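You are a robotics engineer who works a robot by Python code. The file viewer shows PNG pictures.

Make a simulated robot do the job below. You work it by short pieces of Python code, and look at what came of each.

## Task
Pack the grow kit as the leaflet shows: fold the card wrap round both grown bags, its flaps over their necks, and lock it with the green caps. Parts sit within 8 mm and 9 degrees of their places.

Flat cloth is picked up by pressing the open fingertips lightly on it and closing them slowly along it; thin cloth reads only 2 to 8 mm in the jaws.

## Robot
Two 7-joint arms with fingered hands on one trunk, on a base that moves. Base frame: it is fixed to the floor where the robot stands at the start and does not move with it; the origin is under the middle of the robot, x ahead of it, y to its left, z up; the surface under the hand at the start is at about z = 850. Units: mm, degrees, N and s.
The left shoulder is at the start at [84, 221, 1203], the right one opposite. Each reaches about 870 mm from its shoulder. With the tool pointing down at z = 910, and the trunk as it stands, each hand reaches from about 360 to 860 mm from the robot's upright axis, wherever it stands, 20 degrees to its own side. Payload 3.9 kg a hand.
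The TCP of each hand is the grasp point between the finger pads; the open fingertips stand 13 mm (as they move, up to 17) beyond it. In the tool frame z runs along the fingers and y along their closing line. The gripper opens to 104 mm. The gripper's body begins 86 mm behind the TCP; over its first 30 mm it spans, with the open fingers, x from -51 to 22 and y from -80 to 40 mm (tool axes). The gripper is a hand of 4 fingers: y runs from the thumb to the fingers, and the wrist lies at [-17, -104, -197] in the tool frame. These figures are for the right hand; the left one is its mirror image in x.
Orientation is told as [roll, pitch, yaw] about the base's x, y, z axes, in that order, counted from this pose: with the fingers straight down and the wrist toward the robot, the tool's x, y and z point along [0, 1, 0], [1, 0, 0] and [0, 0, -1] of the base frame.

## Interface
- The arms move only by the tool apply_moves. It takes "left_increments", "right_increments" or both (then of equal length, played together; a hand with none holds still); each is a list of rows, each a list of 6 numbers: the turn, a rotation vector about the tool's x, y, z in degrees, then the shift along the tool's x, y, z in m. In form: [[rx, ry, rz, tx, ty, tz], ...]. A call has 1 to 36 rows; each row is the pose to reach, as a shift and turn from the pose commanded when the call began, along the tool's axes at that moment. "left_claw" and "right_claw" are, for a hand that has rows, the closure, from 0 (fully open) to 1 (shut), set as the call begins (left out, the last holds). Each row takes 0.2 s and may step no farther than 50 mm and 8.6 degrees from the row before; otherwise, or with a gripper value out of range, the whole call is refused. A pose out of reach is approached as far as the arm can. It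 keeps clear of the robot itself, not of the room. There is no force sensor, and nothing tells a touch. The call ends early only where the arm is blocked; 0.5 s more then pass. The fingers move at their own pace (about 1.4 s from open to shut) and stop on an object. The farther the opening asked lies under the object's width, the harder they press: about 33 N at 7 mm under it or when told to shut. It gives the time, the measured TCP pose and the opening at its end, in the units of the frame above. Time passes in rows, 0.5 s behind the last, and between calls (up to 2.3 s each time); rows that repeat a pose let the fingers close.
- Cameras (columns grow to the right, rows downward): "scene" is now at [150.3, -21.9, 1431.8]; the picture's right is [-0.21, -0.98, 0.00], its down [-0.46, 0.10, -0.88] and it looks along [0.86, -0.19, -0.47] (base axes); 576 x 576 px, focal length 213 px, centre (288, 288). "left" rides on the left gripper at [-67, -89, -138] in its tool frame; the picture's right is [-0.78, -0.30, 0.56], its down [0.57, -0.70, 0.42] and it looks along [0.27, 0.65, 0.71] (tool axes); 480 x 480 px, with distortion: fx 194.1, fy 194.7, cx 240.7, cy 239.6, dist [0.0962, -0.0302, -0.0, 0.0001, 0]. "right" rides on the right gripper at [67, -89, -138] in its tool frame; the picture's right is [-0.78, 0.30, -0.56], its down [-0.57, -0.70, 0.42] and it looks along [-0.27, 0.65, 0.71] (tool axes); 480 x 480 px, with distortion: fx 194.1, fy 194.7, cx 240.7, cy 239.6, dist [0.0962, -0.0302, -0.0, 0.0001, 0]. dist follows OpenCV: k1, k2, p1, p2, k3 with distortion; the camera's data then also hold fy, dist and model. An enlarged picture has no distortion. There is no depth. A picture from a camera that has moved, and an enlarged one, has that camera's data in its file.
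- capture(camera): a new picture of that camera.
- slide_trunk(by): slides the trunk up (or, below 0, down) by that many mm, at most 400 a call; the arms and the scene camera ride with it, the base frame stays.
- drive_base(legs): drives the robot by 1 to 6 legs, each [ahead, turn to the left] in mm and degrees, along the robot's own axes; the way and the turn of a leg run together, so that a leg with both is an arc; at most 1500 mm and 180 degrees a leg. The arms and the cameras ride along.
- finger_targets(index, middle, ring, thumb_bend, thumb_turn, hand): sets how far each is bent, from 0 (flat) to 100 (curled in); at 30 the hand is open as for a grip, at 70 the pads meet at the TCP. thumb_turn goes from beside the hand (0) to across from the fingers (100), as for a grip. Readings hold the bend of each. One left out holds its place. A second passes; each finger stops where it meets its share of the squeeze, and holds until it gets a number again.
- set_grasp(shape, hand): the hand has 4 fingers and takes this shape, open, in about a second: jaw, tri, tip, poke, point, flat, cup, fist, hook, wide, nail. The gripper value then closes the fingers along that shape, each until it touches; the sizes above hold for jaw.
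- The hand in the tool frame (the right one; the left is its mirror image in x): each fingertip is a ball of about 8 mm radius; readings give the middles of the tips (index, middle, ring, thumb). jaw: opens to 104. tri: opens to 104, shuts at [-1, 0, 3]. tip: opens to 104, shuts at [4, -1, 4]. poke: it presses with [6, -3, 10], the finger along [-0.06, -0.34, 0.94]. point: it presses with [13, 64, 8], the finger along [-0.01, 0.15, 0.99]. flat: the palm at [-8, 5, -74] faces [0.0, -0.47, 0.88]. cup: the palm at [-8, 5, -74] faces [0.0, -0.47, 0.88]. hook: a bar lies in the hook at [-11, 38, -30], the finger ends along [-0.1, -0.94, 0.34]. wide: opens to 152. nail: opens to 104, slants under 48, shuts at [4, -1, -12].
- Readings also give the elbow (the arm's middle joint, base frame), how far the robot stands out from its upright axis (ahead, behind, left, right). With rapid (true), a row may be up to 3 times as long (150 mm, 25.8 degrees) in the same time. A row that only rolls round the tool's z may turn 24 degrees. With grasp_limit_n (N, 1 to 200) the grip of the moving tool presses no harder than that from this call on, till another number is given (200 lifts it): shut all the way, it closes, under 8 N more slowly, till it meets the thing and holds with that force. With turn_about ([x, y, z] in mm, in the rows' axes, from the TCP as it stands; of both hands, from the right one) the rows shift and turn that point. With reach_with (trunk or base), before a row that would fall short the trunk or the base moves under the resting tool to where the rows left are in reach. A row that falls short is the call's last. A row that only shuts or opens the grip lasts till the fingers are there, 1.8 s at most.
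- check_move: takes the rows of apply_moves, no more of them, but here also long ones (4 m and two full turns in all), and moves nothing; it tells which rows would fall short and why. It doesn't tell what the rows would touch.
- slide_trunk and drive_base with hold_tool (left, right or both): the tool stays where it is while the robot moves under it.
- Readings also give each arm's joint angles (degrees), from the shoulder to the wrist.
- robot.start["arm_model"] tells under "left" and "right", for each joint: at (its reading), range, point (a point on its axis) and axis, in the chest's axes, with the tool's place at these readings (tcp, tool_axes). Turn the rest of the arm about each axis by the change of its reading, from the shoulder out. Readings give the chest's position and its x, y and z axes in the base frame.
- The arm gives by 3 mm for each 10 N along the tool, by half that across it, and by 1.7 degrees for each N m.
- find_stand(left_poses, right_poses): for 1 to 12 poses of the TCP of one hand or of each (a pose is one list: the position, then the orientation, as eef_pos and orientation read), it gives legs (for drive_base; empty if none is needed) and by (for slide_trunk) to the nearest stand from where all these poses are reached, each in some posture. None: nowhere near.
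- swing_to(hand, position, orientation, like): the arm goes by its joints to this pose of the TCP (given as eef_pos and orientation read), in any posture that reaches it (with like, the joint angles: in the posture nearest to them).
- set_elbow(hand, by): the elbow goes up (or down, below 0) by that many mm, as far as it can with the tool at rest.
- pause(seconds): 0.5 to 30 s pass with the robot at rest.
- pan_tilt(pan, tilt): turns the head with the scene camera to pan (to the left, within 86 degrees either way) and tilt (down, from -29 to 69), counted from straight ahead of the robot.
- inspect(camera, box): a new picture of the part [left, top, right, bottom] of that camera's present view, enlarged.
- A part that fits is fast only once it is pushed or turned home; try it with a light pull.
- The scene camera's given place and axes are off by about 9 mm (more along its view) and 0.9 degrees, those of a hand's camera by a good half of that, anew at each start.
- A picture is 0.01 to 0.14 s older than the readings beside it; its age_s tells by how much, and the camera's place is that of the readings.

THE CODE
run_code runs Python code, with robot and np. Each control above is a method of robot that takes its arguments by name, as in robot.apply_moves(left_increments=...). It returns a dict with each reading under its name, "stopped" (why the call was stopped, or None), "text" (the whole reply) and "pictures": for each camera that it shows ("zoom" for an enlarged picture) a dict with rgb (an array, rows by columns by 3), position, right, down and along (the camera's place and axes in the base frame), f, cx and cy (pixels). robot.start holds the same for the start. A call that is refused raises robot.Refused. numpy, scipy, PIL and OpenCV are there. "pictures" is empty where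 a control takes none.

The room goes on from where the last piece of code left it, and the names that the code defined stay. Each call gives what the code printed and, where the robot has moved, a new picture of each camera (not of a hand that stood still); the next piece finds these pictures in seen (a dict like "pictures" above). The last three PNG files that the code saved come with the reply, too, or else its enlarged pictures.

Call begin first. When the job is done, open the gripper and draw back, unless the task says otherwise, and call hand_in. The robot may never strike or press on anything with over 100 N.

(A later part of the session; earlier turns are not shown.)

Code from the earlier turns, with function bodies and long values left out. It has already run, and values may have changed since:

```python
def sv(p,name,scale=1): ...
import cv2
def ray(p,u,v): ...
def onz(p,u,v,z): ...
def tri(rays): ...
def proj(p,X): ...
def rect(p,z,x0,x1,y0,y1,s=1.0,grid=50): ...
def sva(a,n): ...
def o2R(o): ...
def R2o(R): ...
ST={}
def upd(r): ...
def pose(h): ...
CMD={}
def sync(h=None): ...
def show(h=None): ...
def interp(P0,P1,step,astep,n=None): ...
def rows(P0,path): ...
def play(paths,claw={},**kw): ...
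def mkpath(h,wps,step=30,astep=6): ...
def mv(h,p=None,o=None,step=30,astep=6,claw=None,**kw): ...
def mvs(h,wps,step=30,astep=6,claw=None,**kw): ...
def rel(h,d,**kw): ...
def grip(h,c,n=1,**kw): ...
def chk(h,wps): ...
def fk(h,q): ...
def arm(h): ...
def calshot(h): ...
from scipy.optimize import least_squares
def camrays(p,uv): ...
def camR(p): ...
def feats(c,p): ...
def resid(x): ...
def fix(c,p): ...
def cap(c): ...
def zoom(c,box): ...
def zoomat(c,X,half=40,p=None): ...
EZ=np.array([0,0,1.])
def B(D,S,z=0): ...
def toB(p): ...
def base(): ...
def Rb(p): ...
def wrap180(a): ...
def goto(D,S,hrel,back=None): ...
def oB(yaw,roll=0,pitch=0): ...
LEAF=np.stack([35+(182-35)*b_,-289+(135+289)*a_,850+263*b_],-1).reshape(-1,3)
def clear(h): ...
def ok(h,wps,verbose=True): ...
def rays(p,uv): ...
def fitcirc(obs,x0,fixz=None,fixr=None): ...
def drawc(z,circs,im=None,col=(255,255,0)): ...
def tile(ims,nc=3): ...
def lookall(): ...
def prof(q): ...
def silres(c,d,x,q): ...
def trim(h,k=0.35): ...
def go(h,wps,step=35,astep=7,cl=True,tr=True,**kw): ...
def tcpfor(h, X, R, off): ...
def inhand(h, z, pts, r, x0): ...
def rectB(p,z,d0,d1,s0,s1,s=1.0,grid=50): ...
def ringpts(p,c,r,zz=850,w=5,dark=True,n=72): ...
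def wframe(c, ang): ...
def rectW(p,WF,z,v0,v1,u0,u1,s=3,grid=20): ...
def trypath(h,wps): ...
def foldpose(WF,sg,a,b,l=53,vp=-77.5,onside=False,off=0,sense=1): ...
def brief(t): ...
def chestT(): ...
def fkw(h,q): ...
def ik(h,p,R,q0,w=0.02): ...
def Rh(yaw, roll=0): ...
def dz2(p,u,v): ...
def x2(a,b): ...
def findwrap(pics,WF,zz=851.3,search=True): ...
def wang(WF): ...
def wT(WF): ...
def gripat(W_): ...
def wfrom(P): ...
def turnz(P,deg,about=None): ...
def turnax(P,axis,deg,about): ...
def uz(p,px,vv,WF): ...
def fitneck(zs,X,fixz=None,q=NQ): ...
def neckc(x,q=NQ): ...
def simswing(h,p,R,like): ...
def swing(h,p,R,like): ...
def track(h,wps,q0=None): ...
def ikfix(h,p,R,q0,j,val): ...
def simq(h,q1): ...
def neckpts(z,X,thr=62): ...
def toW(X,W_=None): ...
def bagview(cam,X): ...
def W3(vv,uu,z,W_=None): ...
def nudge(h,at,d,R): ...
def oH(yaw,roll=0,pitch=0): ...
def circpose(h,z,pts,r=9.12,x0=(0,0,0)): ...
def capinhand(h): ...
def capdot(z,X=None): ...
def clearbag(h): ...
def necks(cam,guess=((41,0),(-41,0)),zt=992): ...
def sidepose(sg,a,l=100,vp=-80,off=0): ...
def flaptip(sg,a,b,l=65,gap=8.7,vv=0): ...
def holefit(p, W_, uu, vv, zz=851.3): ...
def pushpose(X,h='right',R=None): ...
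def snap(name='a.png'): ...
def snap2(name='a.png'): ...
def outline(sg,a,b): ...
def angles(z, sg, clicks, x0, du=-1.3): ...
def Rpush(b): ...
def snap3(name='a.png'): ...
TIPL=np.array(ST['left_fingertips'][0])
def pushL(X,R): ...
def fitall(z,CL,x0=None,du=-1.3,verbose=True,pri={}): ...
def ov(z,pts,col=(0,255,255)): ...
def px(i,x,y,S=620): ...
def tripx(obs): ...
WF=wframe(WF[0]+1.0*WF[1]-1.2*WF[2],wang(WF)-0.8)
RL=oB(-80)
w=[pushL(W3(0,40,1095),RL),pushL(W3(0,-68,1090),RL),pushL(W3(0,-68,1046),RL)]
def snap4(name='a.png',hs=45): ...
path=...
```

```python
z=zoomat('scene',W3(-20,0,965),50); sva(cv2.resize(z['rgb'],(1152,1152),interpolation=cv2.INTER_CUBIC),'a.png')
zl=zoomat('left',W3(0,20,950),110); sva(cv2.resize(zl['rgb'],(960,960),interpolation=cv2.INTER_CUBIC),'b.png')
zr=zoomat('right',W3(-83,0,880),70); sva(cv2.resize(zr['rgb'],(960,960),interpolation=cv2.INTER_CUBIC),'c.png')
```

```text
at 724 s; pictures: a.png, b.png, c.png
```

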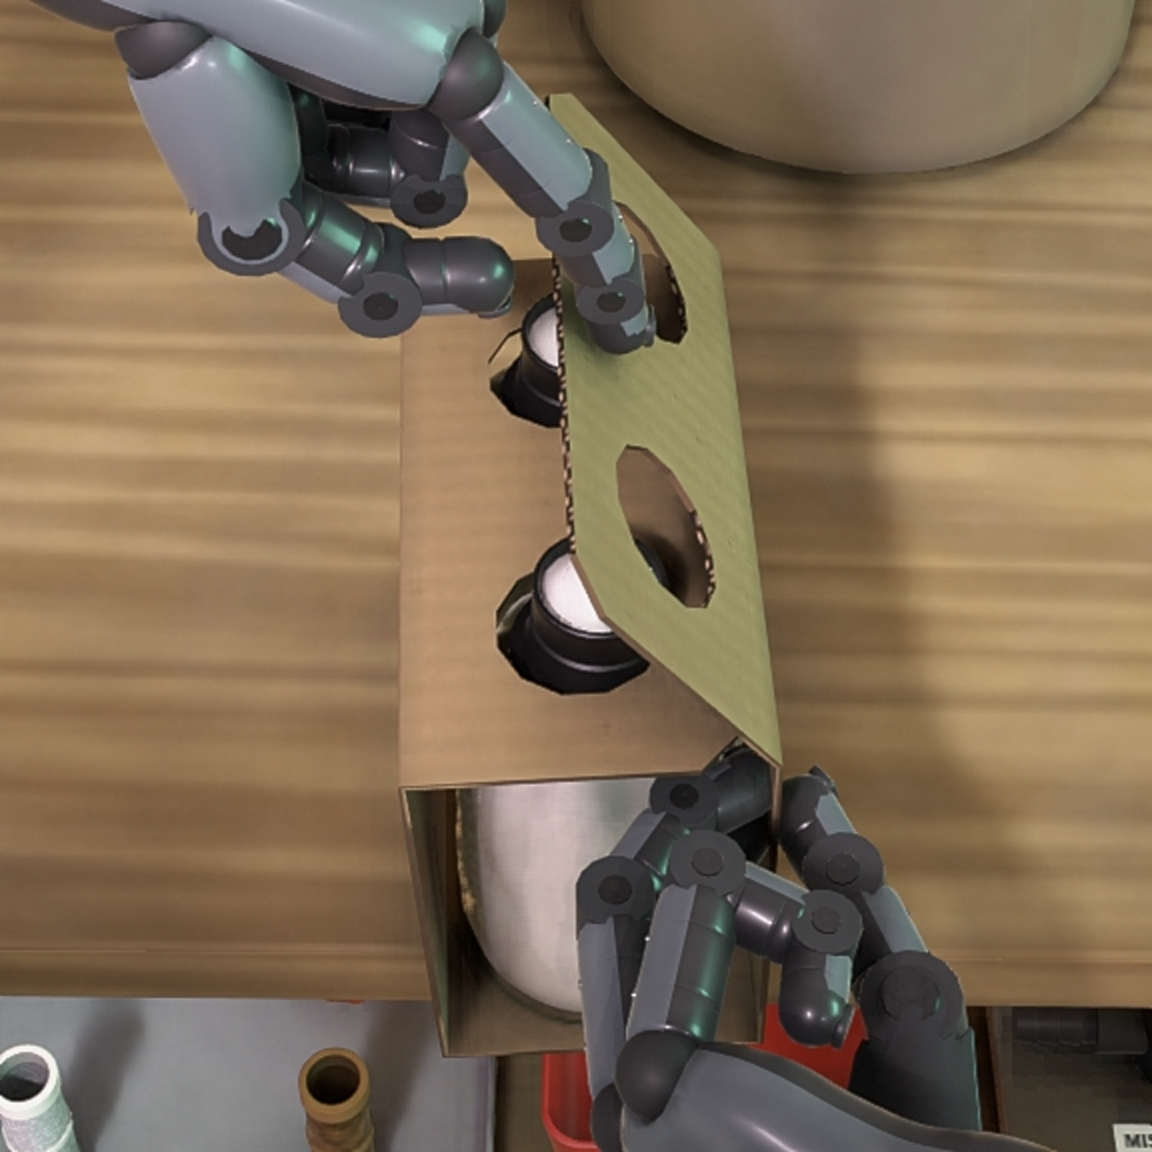

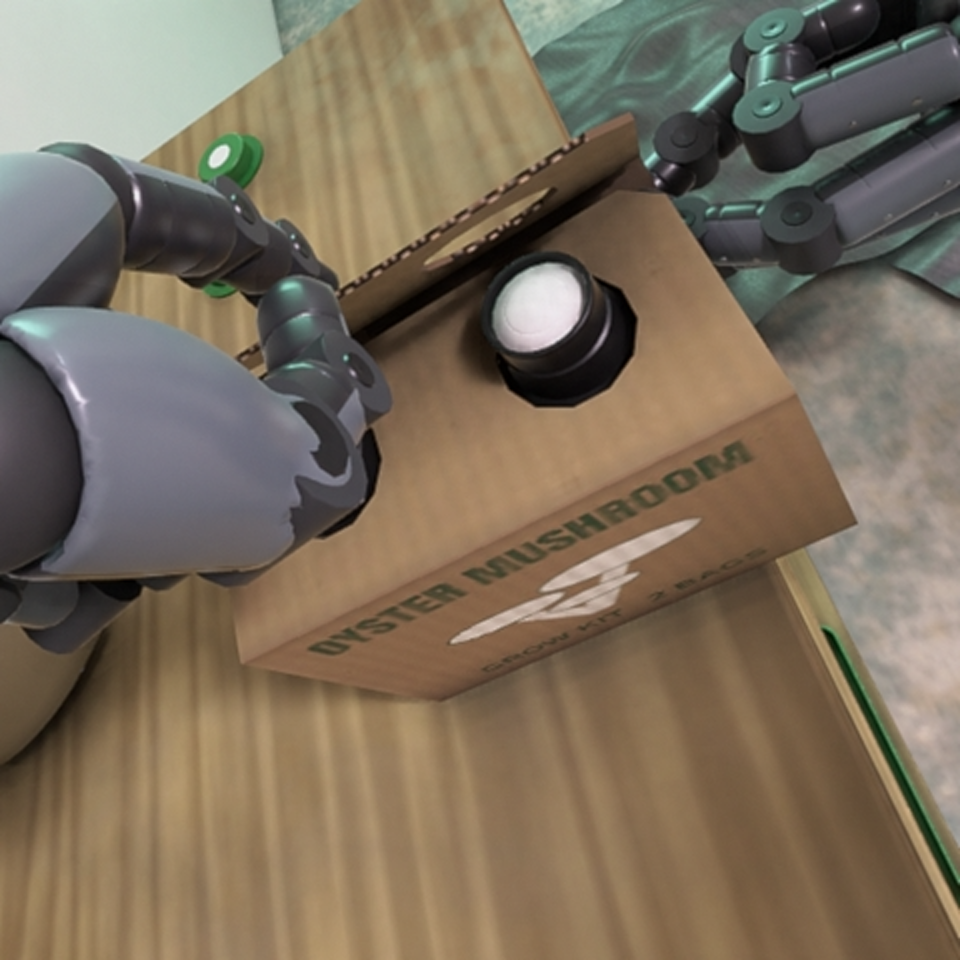

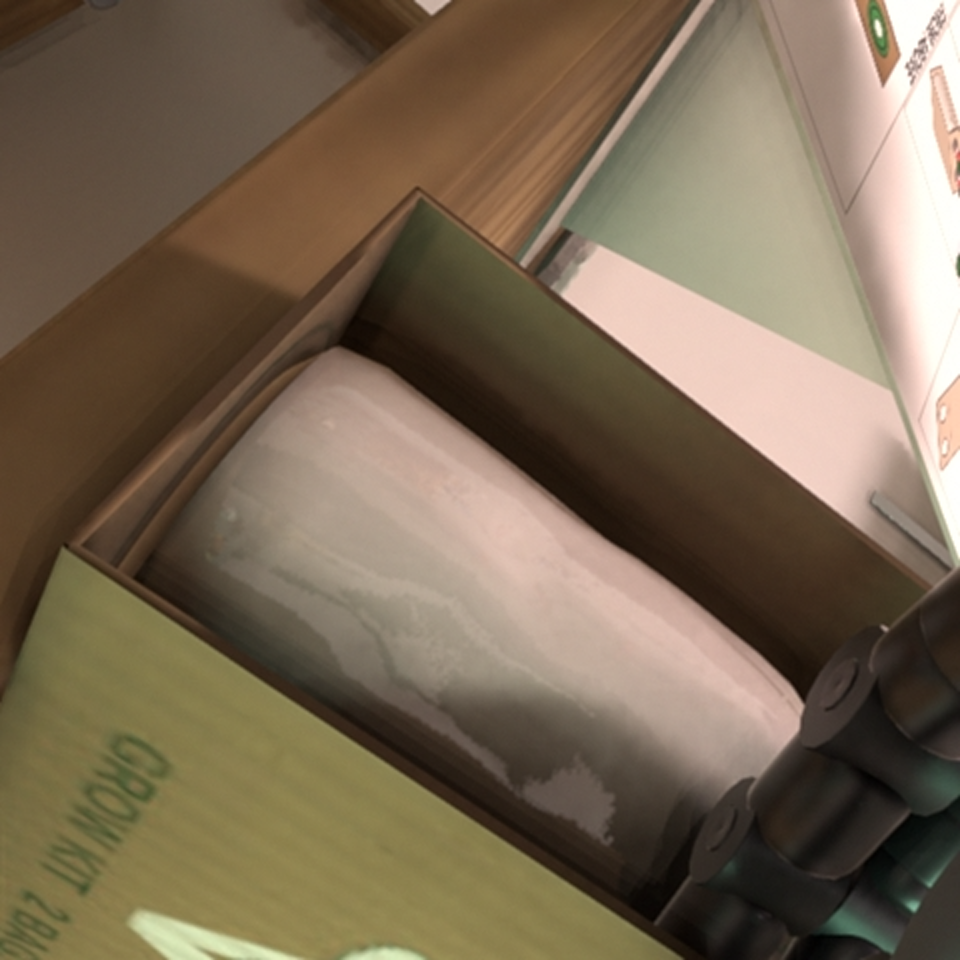

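```python
def kp(w,ang,sg,l,vv):
    a,b=ang[0:2] if sg==1 else ang[2:4]
    if l=='b': return foldpose(w,sg,a,b,l=0,vp=vv,onside=True)[0]
    return foldpose(w,sg,a,b,l=l,vp=vv)[0]
def fitm(views,x0,pri={}):
    # views: [(zoom,size,[(sg,l,v,px,py)])]; each view gets its own small 3-D offset
    n=len(views)
    def W_(x): return wframe(WF[0]+x[0]*WF[2]+x[1]*WF[1],wang(WF)+x[2])
    def f(x):
        w=W_(x); r=[]
        for i,(z,S,CL) in enumerate(views):
            s=z['rgb'].shape[0]/S; off=x[7+3*i:10+3*i]
            for sg,l,vv,a,b in CL:
                X=kp(w,x[3:7],sg,l,vv)+off; o,d=ray(z,(a+.5)*s-.5,(b+.5)*s-.5); e=np.cross(X-o,d); r.append(e)
            r.append(off*0.4)
        return np.r_[np.concatenate(r),[(x[k]-m)*w_ for k,(m,w_) in pri.items()]]
    s=least_squares(f,np.r_[x0,np.zeros(3*n)]); x=s.x
    print('dv,du,dth',x[:3],'aL,bL,aR,bR',x[3:7],'offs',x[7:],'maxres',np.abs(s.fun).max().round(2))
    return x,W_(x)
V=[(z,1152,[(1,0,-83,401,789),(1,'b',-83,444,1056),(-1,'b',-83,760,1044),(-1,0,-83,779,765),(-1,0,83,718,250),(-1,80,73,549,97),(-1,70,83,568,96),(-1,80,-73,575,556),(-1,70,-83,605,619)]),
   (zl,960,[(1,0,-83,796,395),(1,0,83,241,660),(1,'b',-83,856,522),(1,'b',83,442,700),(1,67,-83,664,193),(-1,70,-83,632,115)]),
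   (zr,960,[(1,'b',-83,418,191),(-1,'b',-83,71,546)])]
x,W2=fitm(V,[0,0,0,88,91,90,45]); print(toW(pose('right')[0],W2))
```

```text
dv,du,dth [-1.3 -1.7  2.8] aL,bL,aR,bR [87.5 89.2 91.4 33.8] offs [-0.5 -1.  -0.5  0.5  0.2 -0.3 -0.   0.8 -0.3] maxres 0.76
[-79.  -38.4]
at 724 s; pictures: none, as the robot has not moved
```

```python
WF=W2
def tipL(): p,R=pose('left'); return p+R@np.array(ST['left_fingertips'][0])
T=tipL(); print(toW(T),T[2],[ (b,toW(flaptip(-1,91.3,b,l=68)),flaptip(-1,91.3,b,l=68)[2].round(1)) for b in (34,38,42)])
path=mkpath('left',[pushL(flaptip(-1,91.2,42,l=68),RL)],step=1.2)+[pushL(flaptip(-1,91.2,b,l=68),RL) for b in np.arange(43,58.1,1.0)]
play({'left':path}); show()
def look3():
    global z,zl,zr
    z=zoomat('scene',W3(-20,0,965),50); sva(cv2.resize(z['rgb'],(1152,1152),interpolation=cv2.INTER_CUBIC),'a.png')
    zl=zoomat('left',W3(0,20,950),110); sva(cv2.resize(zl['rgb'],(960,960),interpolation=cv2.INTER_CUBIC),'b.png')
look3()
```

```text
[ 0.8 -6.3] 1034.120608560208 [(34, array([ 0. , -6.4]), np.float64(1037.2)), (38, array([ 0. , -2.3]), np.float64(1034.8)), (42, array([0. , 1.7]), np.float64(1032.1))]
left pos [ 581.5 -450.7 1020.9] ori [  0.   -0.1 -71.4] gap 0.0 err [-0.2 -0.1  2. ] elb [ 283.2 -160.  1162.6] q [ 47.3  53.5 -41.1  90.5 -84.7  69.9 134.5]
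right pos [ 522.7 -583.1  948.5] ori [-90.1   0.6  99.5] gap 0.4 err [-0.1 -1.1 -0.2] elb [  67.1 -917.6  993.3] q [-25.5  21.9 -39.9 120.2 -18.7   3.2 -71. ]
at 728 s; pictures: scene, left, a.png, b.png
```

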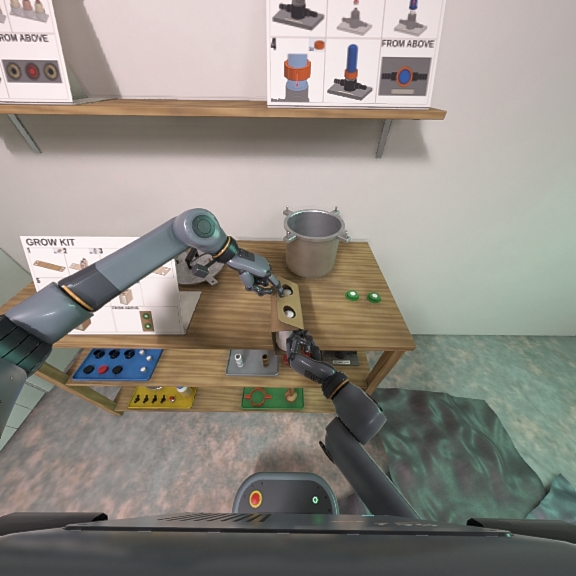

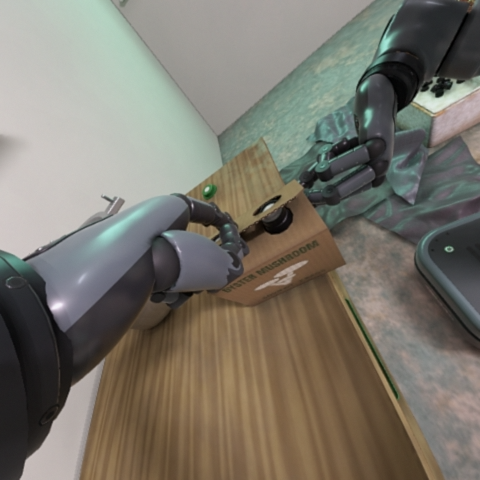

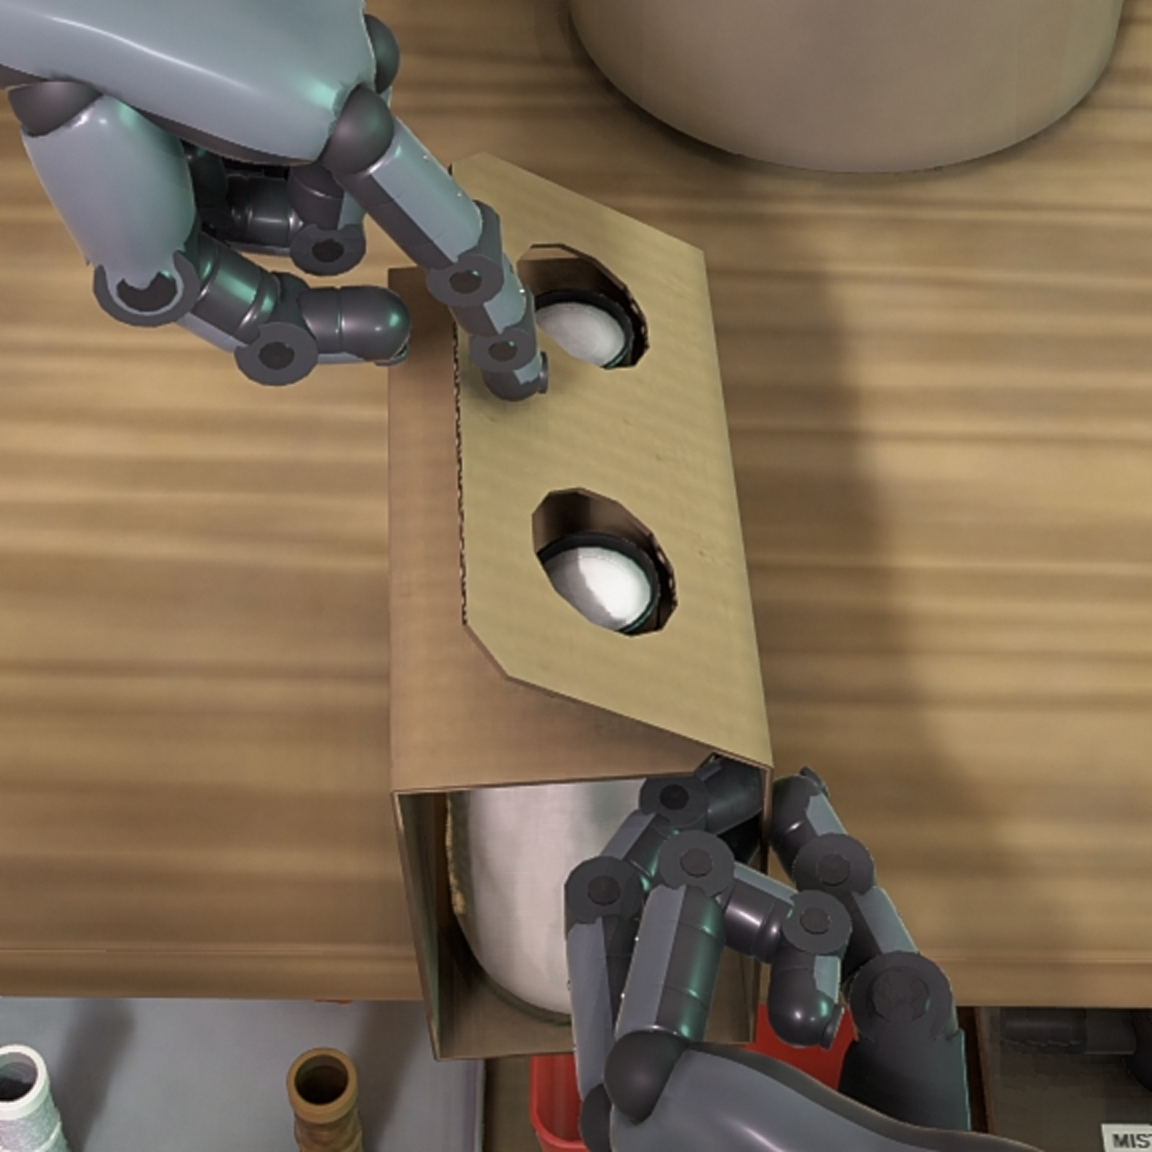

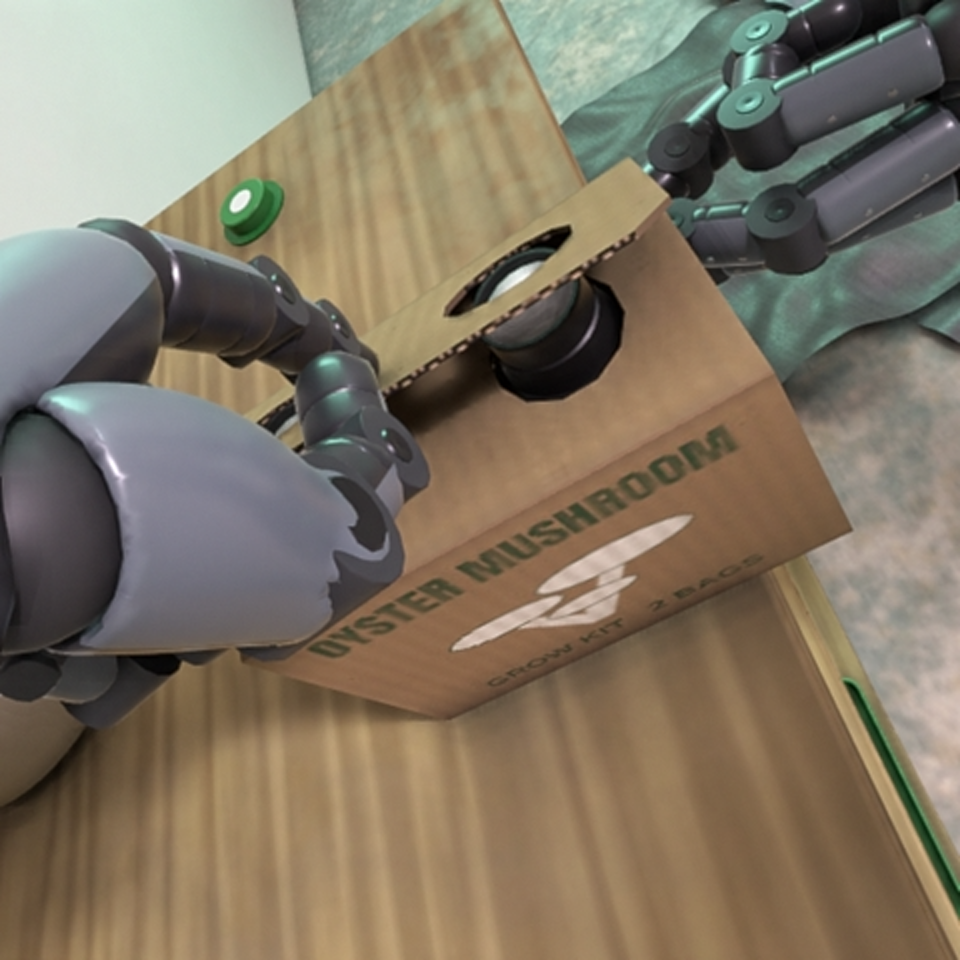

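```python
V=[(z,1152,[(1,0,-83,393,793),(1,0,83,388,269),(1,'b',-83,437,1058),(-1,'b',-83,754,1042),(-1,0,-83,770,767),(-1,0,83,704,252),(-1,80,73,454,166),(-1,70,83,486,153),(-1,80,-73,467,625),(-1,70,-83,508,678)]),
   (zl,960,[(1,0,-83,776,378),(1,'b',-83,851,530),(1,'b',83,447,718),(-1,70,-83,667,198),(-1,80,-73,640,232),(-1,0,-83,629,158)])]
x,W2=fitm(V,[0,0,0,88,91,90,55]); print(toW(pose('right')[0],W2)); WF=W2
T=tipL(); print(toW(T),T[2])
print('hole centre u when level',-41.5-126*np.cos(np.radians(x[5]))+41.8,'left hole centre',41.5+123.8*np.cos(np.radians(x[3]))-41.8)
```

```text
dv,du,dth [-0.5 -0.1  0.4] aL,bL,aR,bR [  87.  -403.3   91.8   55. ] offs [-0.1 -1.5 -0.8  0.1  1.5 -0. ] maxres 0.85
[-79.  -37.8]
[ 0.7 15.9] 1020.1090843936466
hole centre u when level 4.157547641490638 left hole centre 6.203010504008667
at 728 s; pictures: none, as the robot has not moved
```

```python
rel('right',-WF[1]*1.3,step=0.5)
path=[pushL(flaptip(-1,91.0,b,l=68),RL) for b in np.arange(59,79.1,1.0)]
play({'left':path}); show()
def snap5(name='a.png'):
    ims=[zoomat('scene',W3(0,0,985),28),zoomat('left',W3(-25,0,985),60)]
    sva(tile([cv2.resize(i['rgb'],(860,860),interpolation=cv2.INTER_CUBIC) for i in ims],2),name); return ims
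ims=snap5()
```

```text
left pos [ 577.9 -440.6  998.7] ori [  0.   -0.1 -71.4] gap 96.0 err [-0.9 -0.6  1.7] elb [ 270.1 -156.2 1146.7] q [ 43.5  53.3 -40.1  90.2 -85.9  69.  131.7]
right pos [ 524.1 -582.8  948.4] ori [-90.1   0.6  99.5] gap 0.4 err [ 1.   0.5 -0.3] elb [  66.3 -919.8  995.7] q [-25.5  21.9 -39.8 119.8 -18.6   3.5 -71. ]
at 734 s; pictures: scene, left, a.png
```

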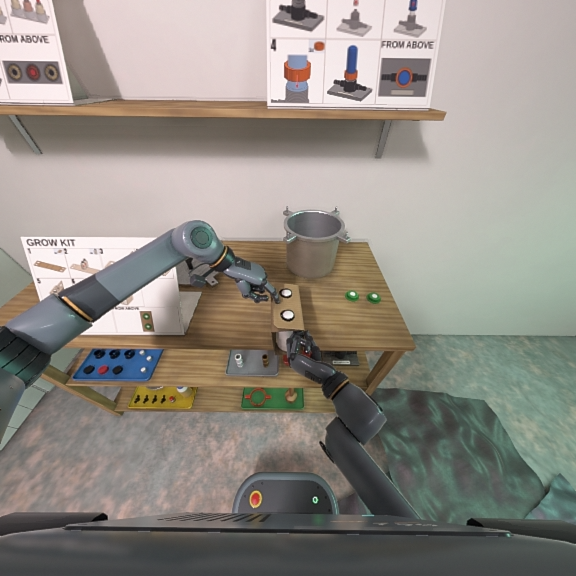

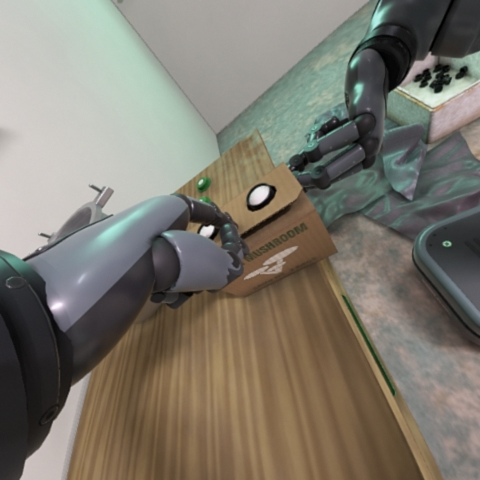

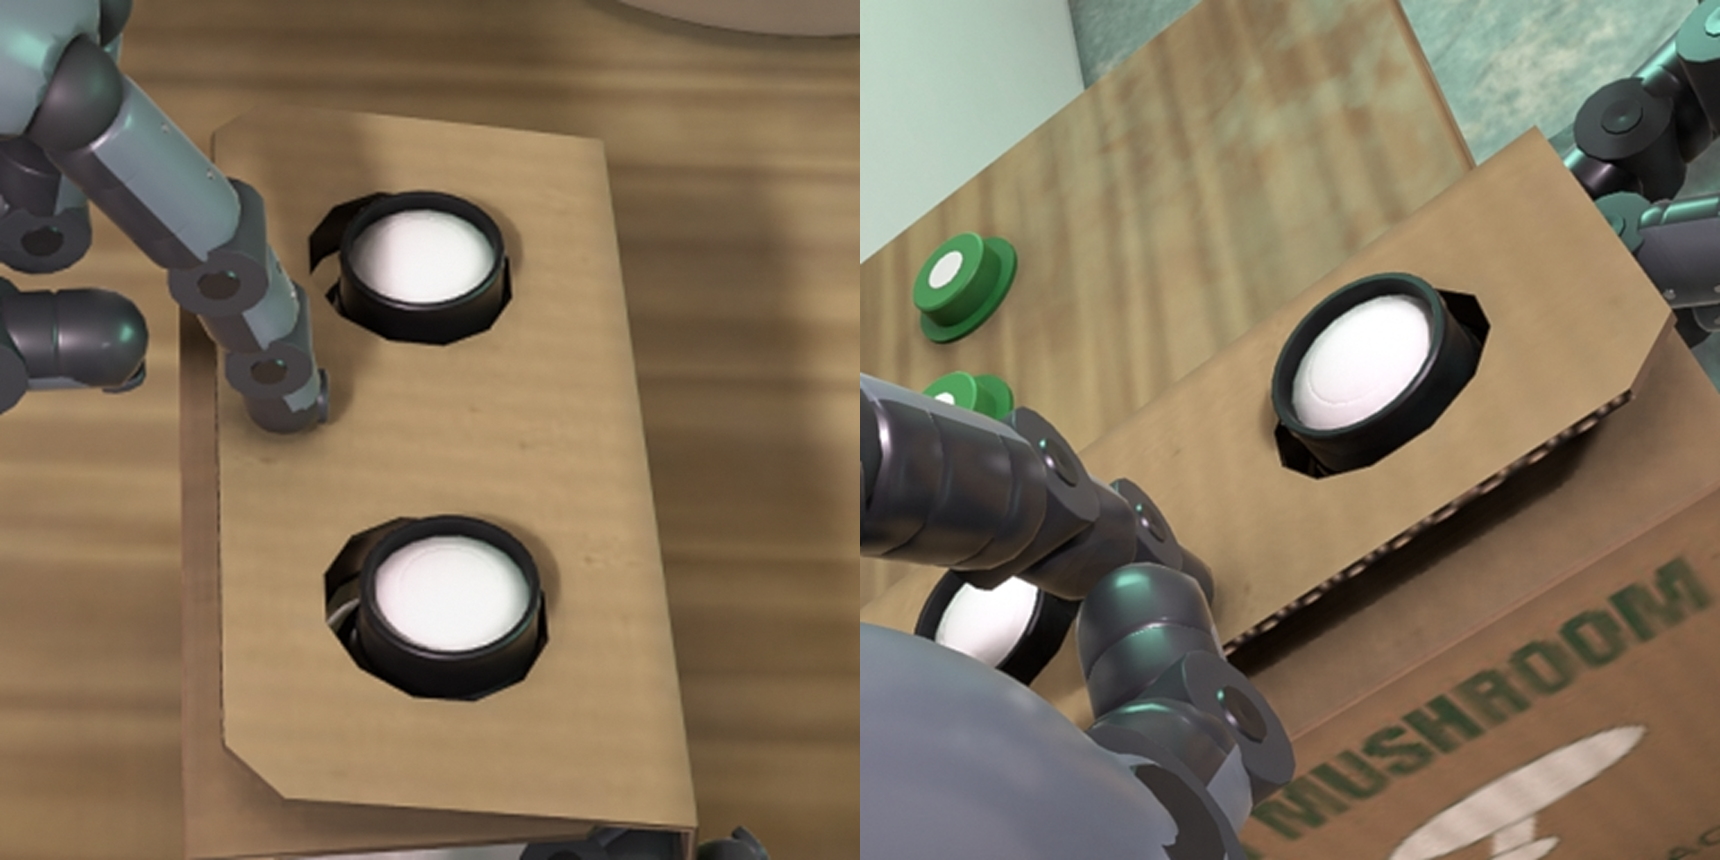

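```python
path=[pushL(flaptip(-1,91.0,b,l=68),RL) for b in np.arange(80,89.6,0.75)]
play({'left':path}); show(); T=tipL(); print(toW(T),T[2]); ims=snap5()
```

```text
left pos [ 578.6 -437.5  987.3] ori [  0.   -0.1 -71.5] gap 96.0 err [0.3 0.  2. ] elb [ 270.4 -156.6 1143.7] q [ 42.6  53.1 -40.4  89.7 -86.1  68.2 130.5]
right pos [ 524.1 -583.   948.3] ori [-90.1   0.6  99.5] gap 0.4 err [ 1.   0.3 -0.4] elb [  69.1 -921.3  996.5] q [-25.5  21.9 -39.8 119.9 -18.6   3.5 -71. ]
[-0. 29.] 987.9097803926716
at 737 s; pictures: scene, left, a.png
```

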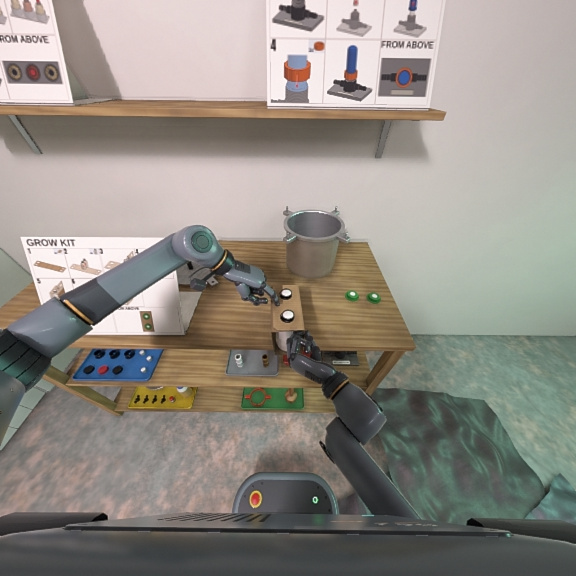

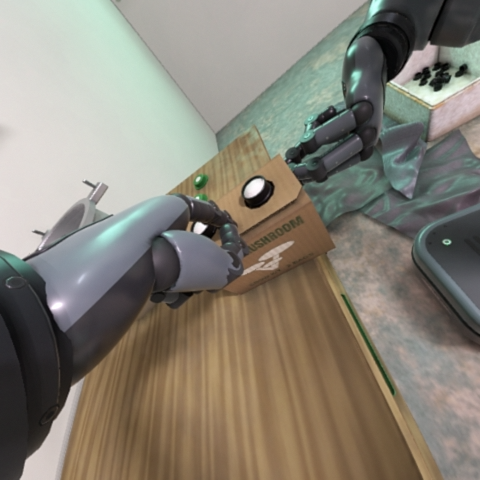

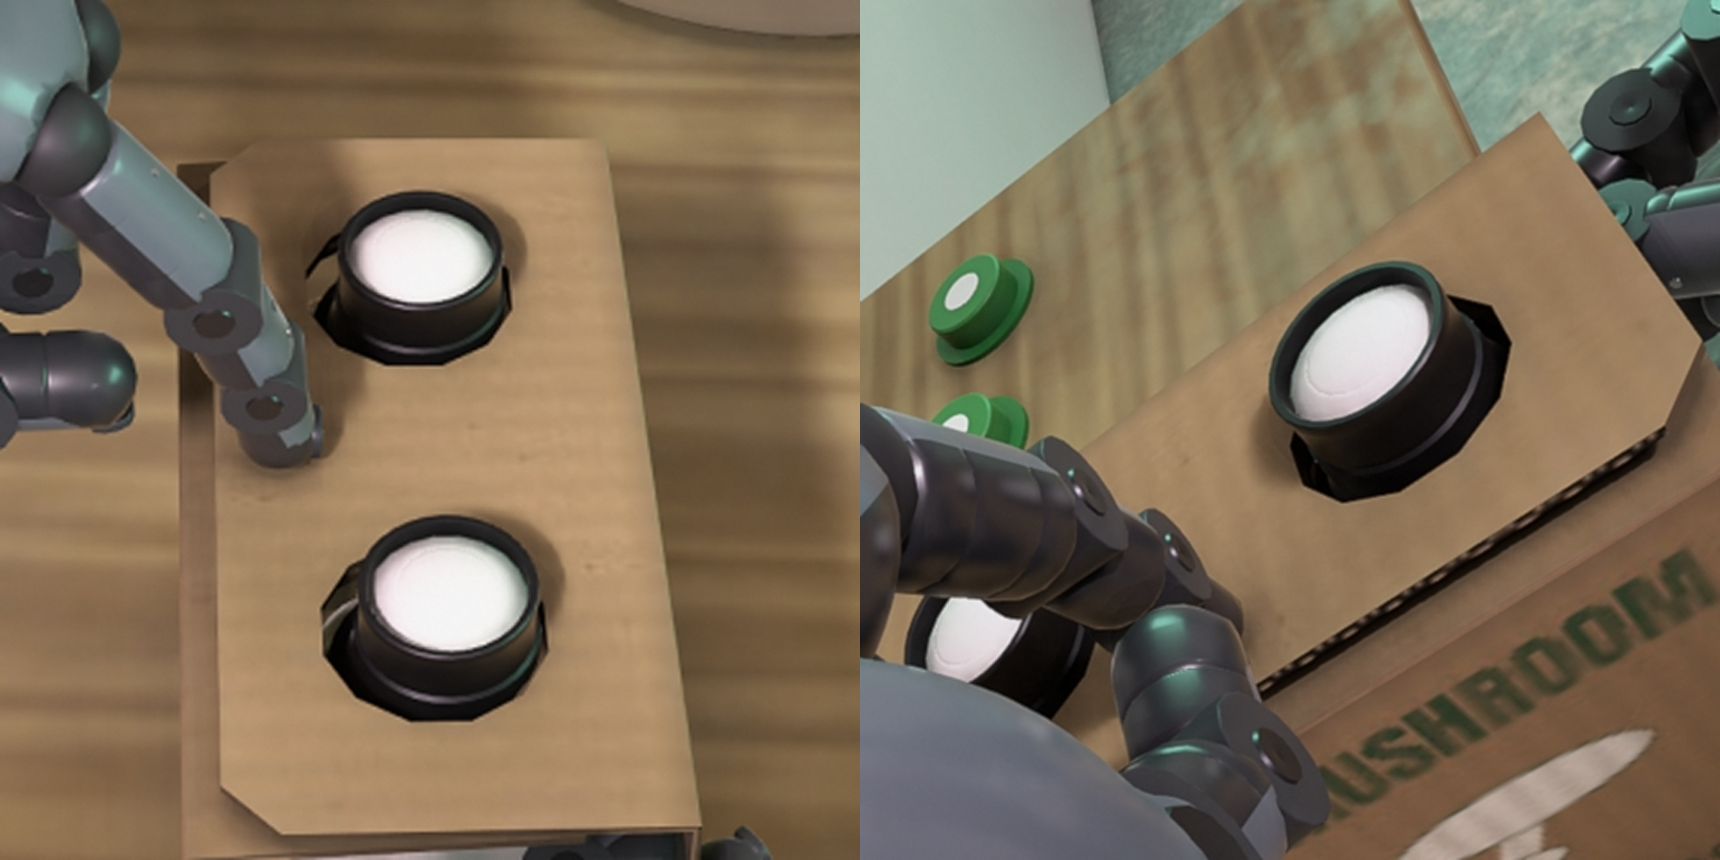

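```python
rel('left',(0,0,-2),step=0.7)
pl=mkpath('left',[(CMD['left'][0]-WF[1]*5.5,None)],step=0.56); pr=mkpath('right',[(CMD['right'][0]-WF[1]*4.0,None)],step=0.41)
play({'left':pl,'right':pr}); show(); T=tipL(); print(toW(T),T[2],toW(pose('right')[0])); ims=snap5()
```

```text
left pos [ 579.  -442.1  984.8] ori [  0.   -0.1 -71.4] gap 96.0 err [-0.4  0.8  1.5] elb [ 271.5 -159.9 1141.7] q [ 42.9  52.4 -41.   89.4 -86.6  67.8 131. ]
right pos [ 524.8 -587.5  947.5] ori [-90.1   0.5  99.5] gap 0.1 err [ 0.9 -0.3 -1.2] elb [  64.8 -924.   996.5] q [-25.6  22.7 -39.3 120.1 -18.3   3.9 -70.6]
[-0.8 24.3] 984.609781611141 [-77.8 -42.5]
at 740 s; pictures: scene, right, left, a.png
```

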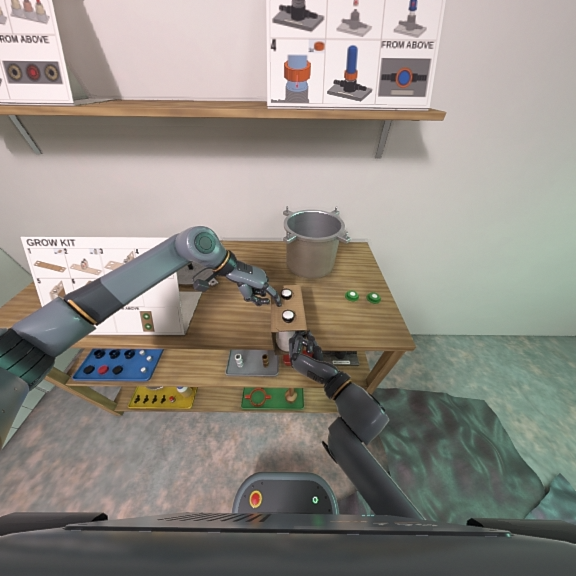

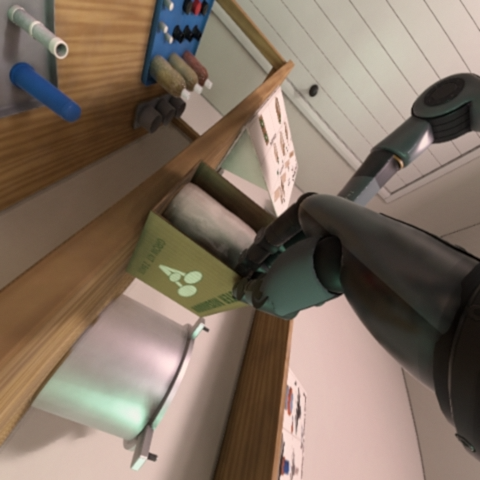

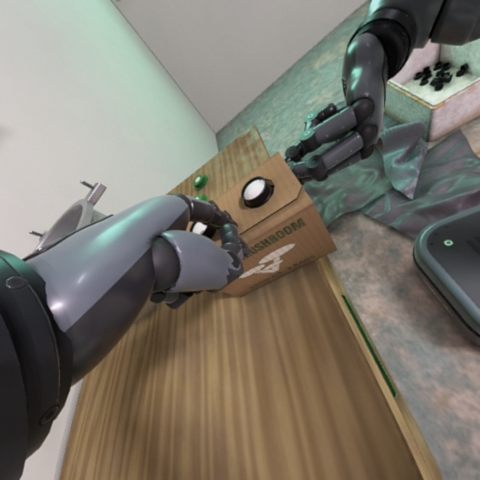

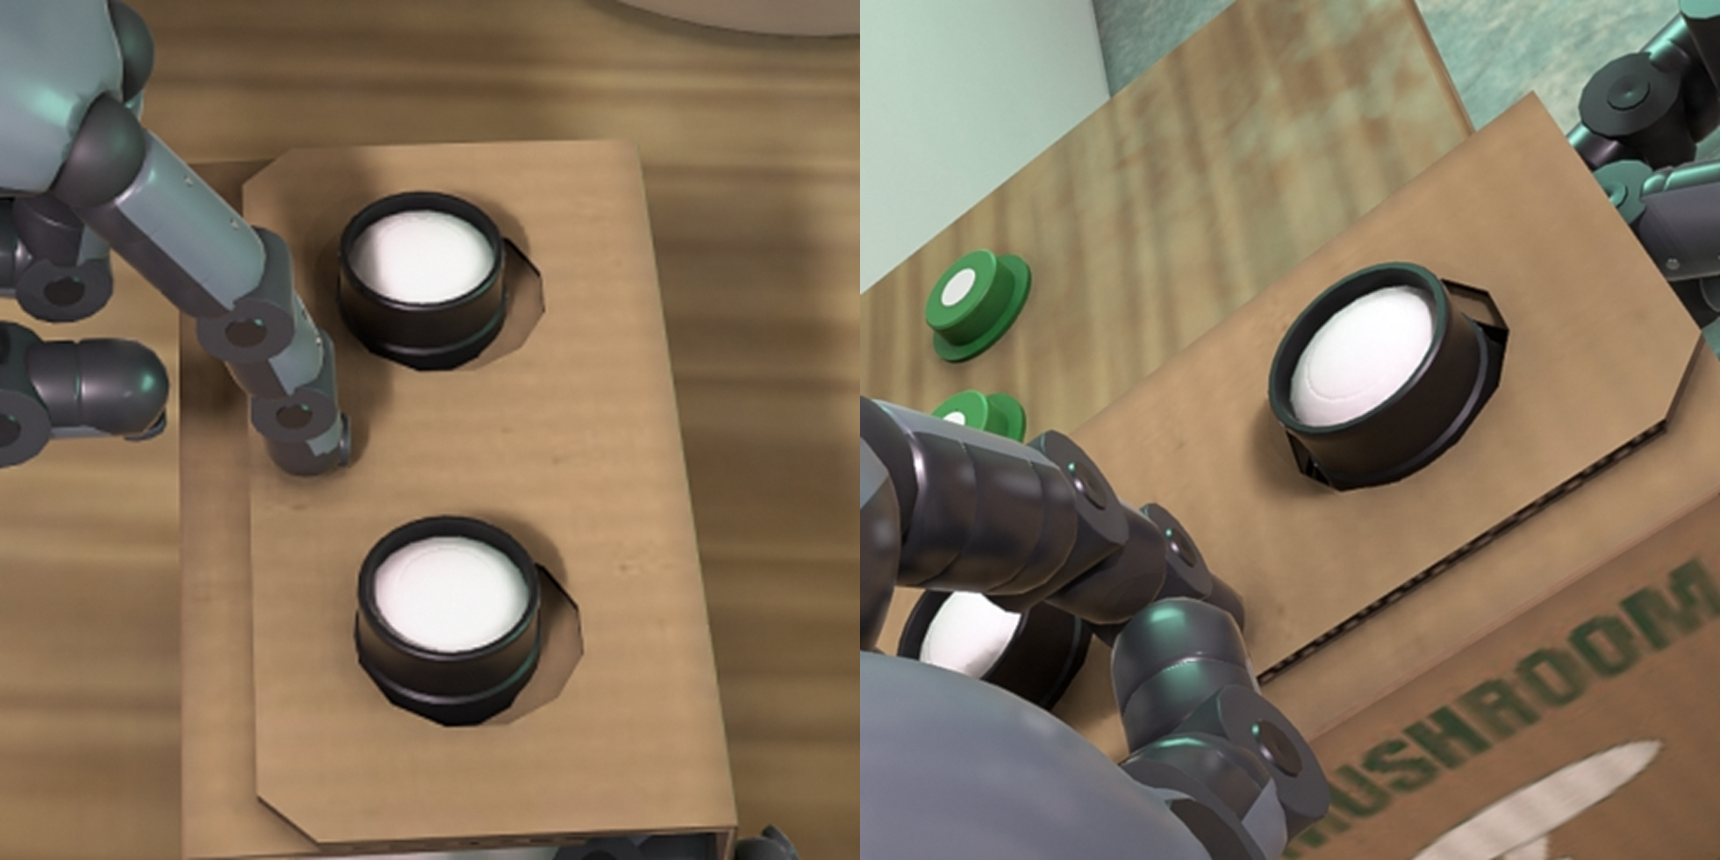

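```python
grip('right',0.93,grasp_limit_n=10); grip('right',0.88); print(ST['right_finger_gap'],ST['right_fingertips'])
rel('right',-WF[2]*21,step=3); rel('right',-WF[2]*30-WF[1]*10,step=10); show(); look3()
```

```text
11.7 [[8.0, 13.7, 4.3], [-10.7, 14.3, 3.4], [-29.7, -6.5, -53.5], [0.0, -14.9, 2.7]]
left pos [ 579.1 -442.   984.7] ori [  0.1   0.  -71.4] gap 95.9 err [-0.3  0.9  1.4] elb [ 271.5 -159.9 1141.7] q [ 42.9  52.4 -41.   89.4 -86.6  67.8 131. ]
right pos [ 475.7 -607.7  948.4] ori [-90.1   0.7  99.5] gap 11.8 err [-0.4 -0.1 -0.3] elb [  19.3 -937.9 1027. ] q [-36.   25.3 -39.3 125.3 -21.    8.5 -72.4]
at 745 s; pictures: scene, right, a.png, b.png
```

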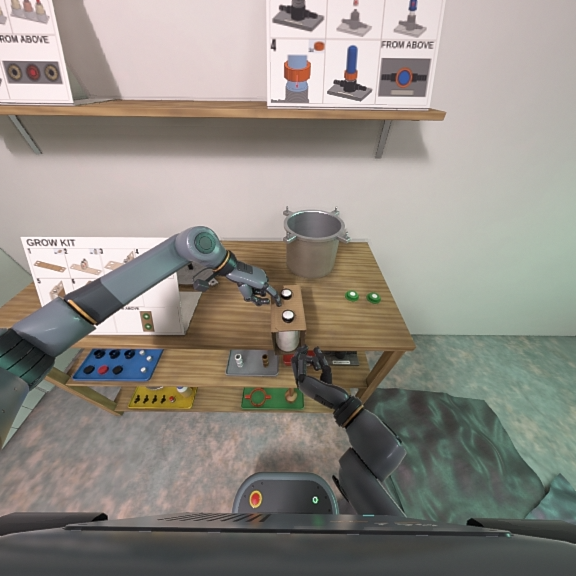

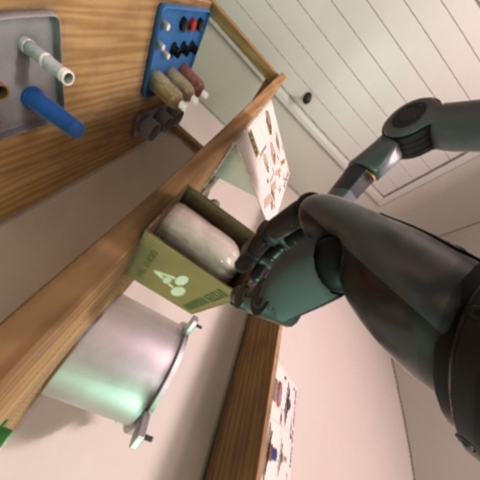

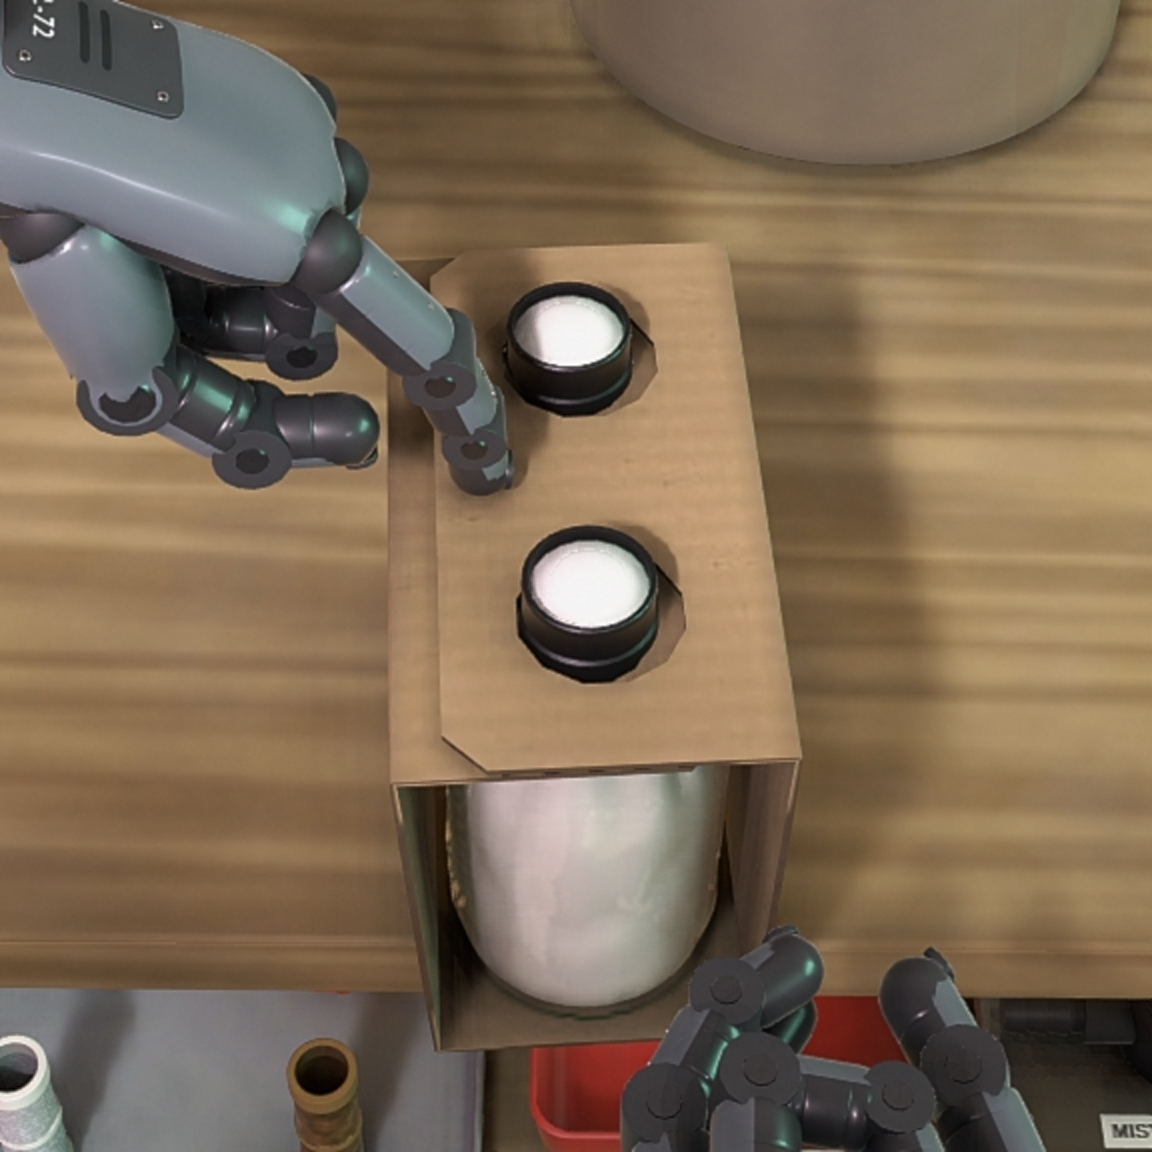

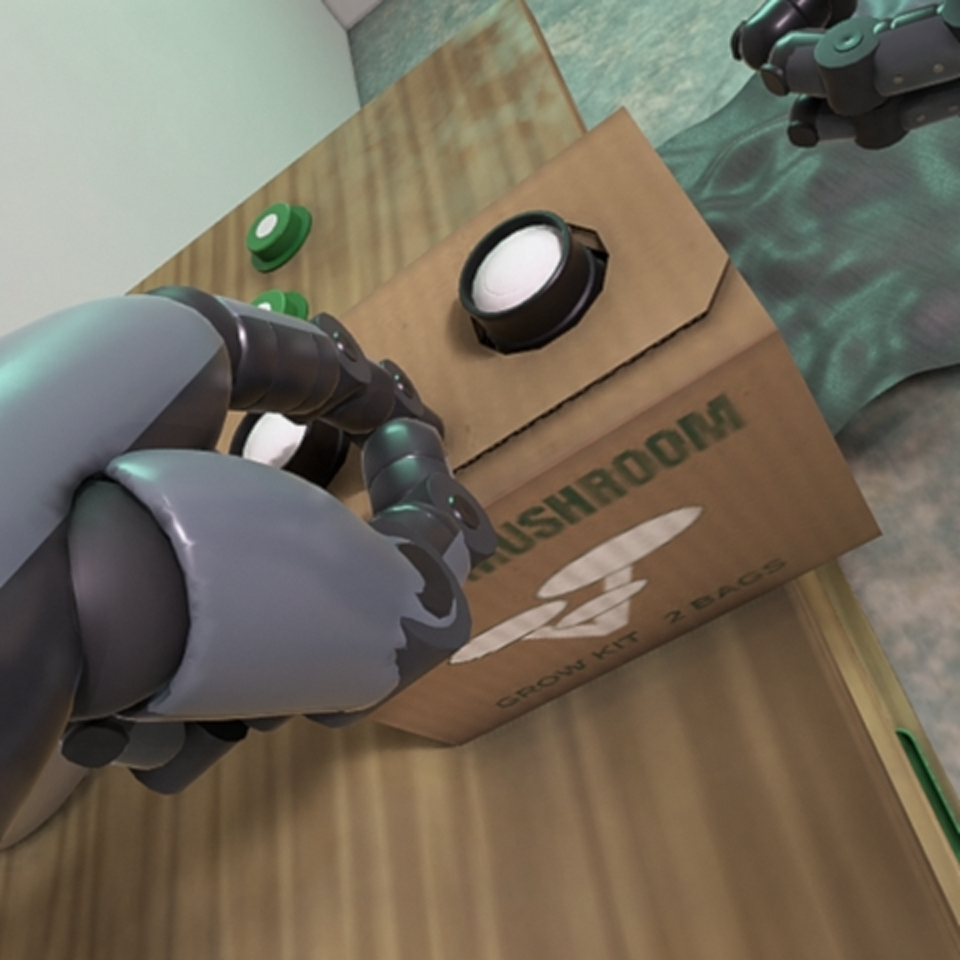

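```python
T0=CMD['left'][0]+CMD['left'][1]@TIPL; print(toW(T0),T0[2],toW(tipL()),tipL()[2])
T0=T0+EZ*0.6
path=[pushL(T0+WF[1]*3*t,oB(-80+5*t,0,-30*t)) for t in np.linspace(0,1,21)[1:]]
print(trypath('left',[path[9],path[-1]]))
q,e=ik('left',*path[-1],ST['left_joint angles']); pts,t,_=fkw('left',q); print(q,e,'elbow',toB(pts[3]),'wrist',toB(pts[5]))
X=np.array([toB(pts[3]+(pts[5]-pts[3])*s) for s in np.linspace(0,1,20)]); print(np.min(np.linalg.norm(X[:,None]-LEAF[None],axis=2)))
R=path[-1][1]; print('thumb',toW(path[-1][0]+R@np.array(ST['left_fingertips'][3])),(path[-1][0]+R@np.array(ST['left_fingertips'][3]))[2])
```

```text
[-0.  23.2] 983.3808095897054 [-0.  25.7] 984.6776597969166
every row is in reach
[ 16.6  42.3 -24.1  88.6 -71.5  55.4 104.2] 0.010334098603787915 elbow [-298.  -210.1 1048.3] wrist [  16.5 -344.2 1070.3]
135.56245026111083
thumb [-14.2  65.5] 989.2046497650733
at 745 s; pictures: scene
```

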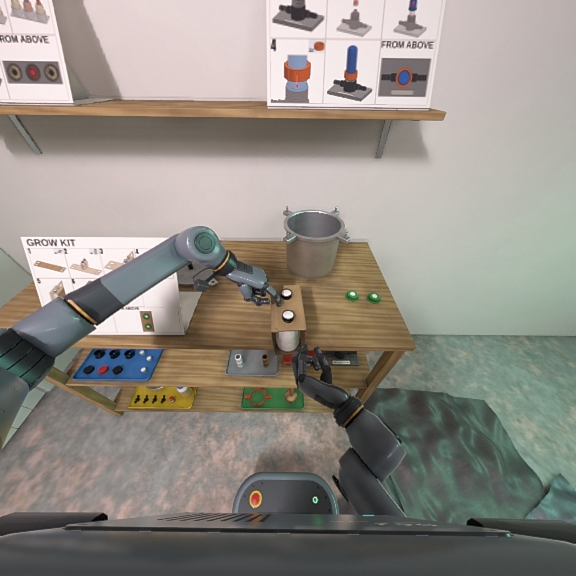

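```python
path=[pushL(T0+WF[1]*4*t+EZ*0.9*min(1,4*t),oB(-80+5*t,0,-30*t)) for t in np.linspace(0,1,25)[1:]]
play({'left':path}); show('left'); clear('left'); print(toW(tipL()),tipL()[2]); ims=snap5()
```

```text
left pos [ 575.3 -446.8  953.9] ori [ -0.3 -30.2 -66.2] gap 95.9 err [-1.2  0.9  0.7] elb [ 184.3 -175.4 1056.3] q [ 17.8  45.2 -27.1  88.9 -67.5  53.3 103.2]
left TCP(B) [  48.  -528.7  953.9] elbow [-294.9 -200.6 1058.8] clear leaflet/shelf {'upper': (329, 663), 'fore': (82, 402), 'hand': (84, 404), 'cam': (176, 511)}
[-0.7 29.8] 984.9942546956095
at 750 s; pictures: scene, left, a.png
```

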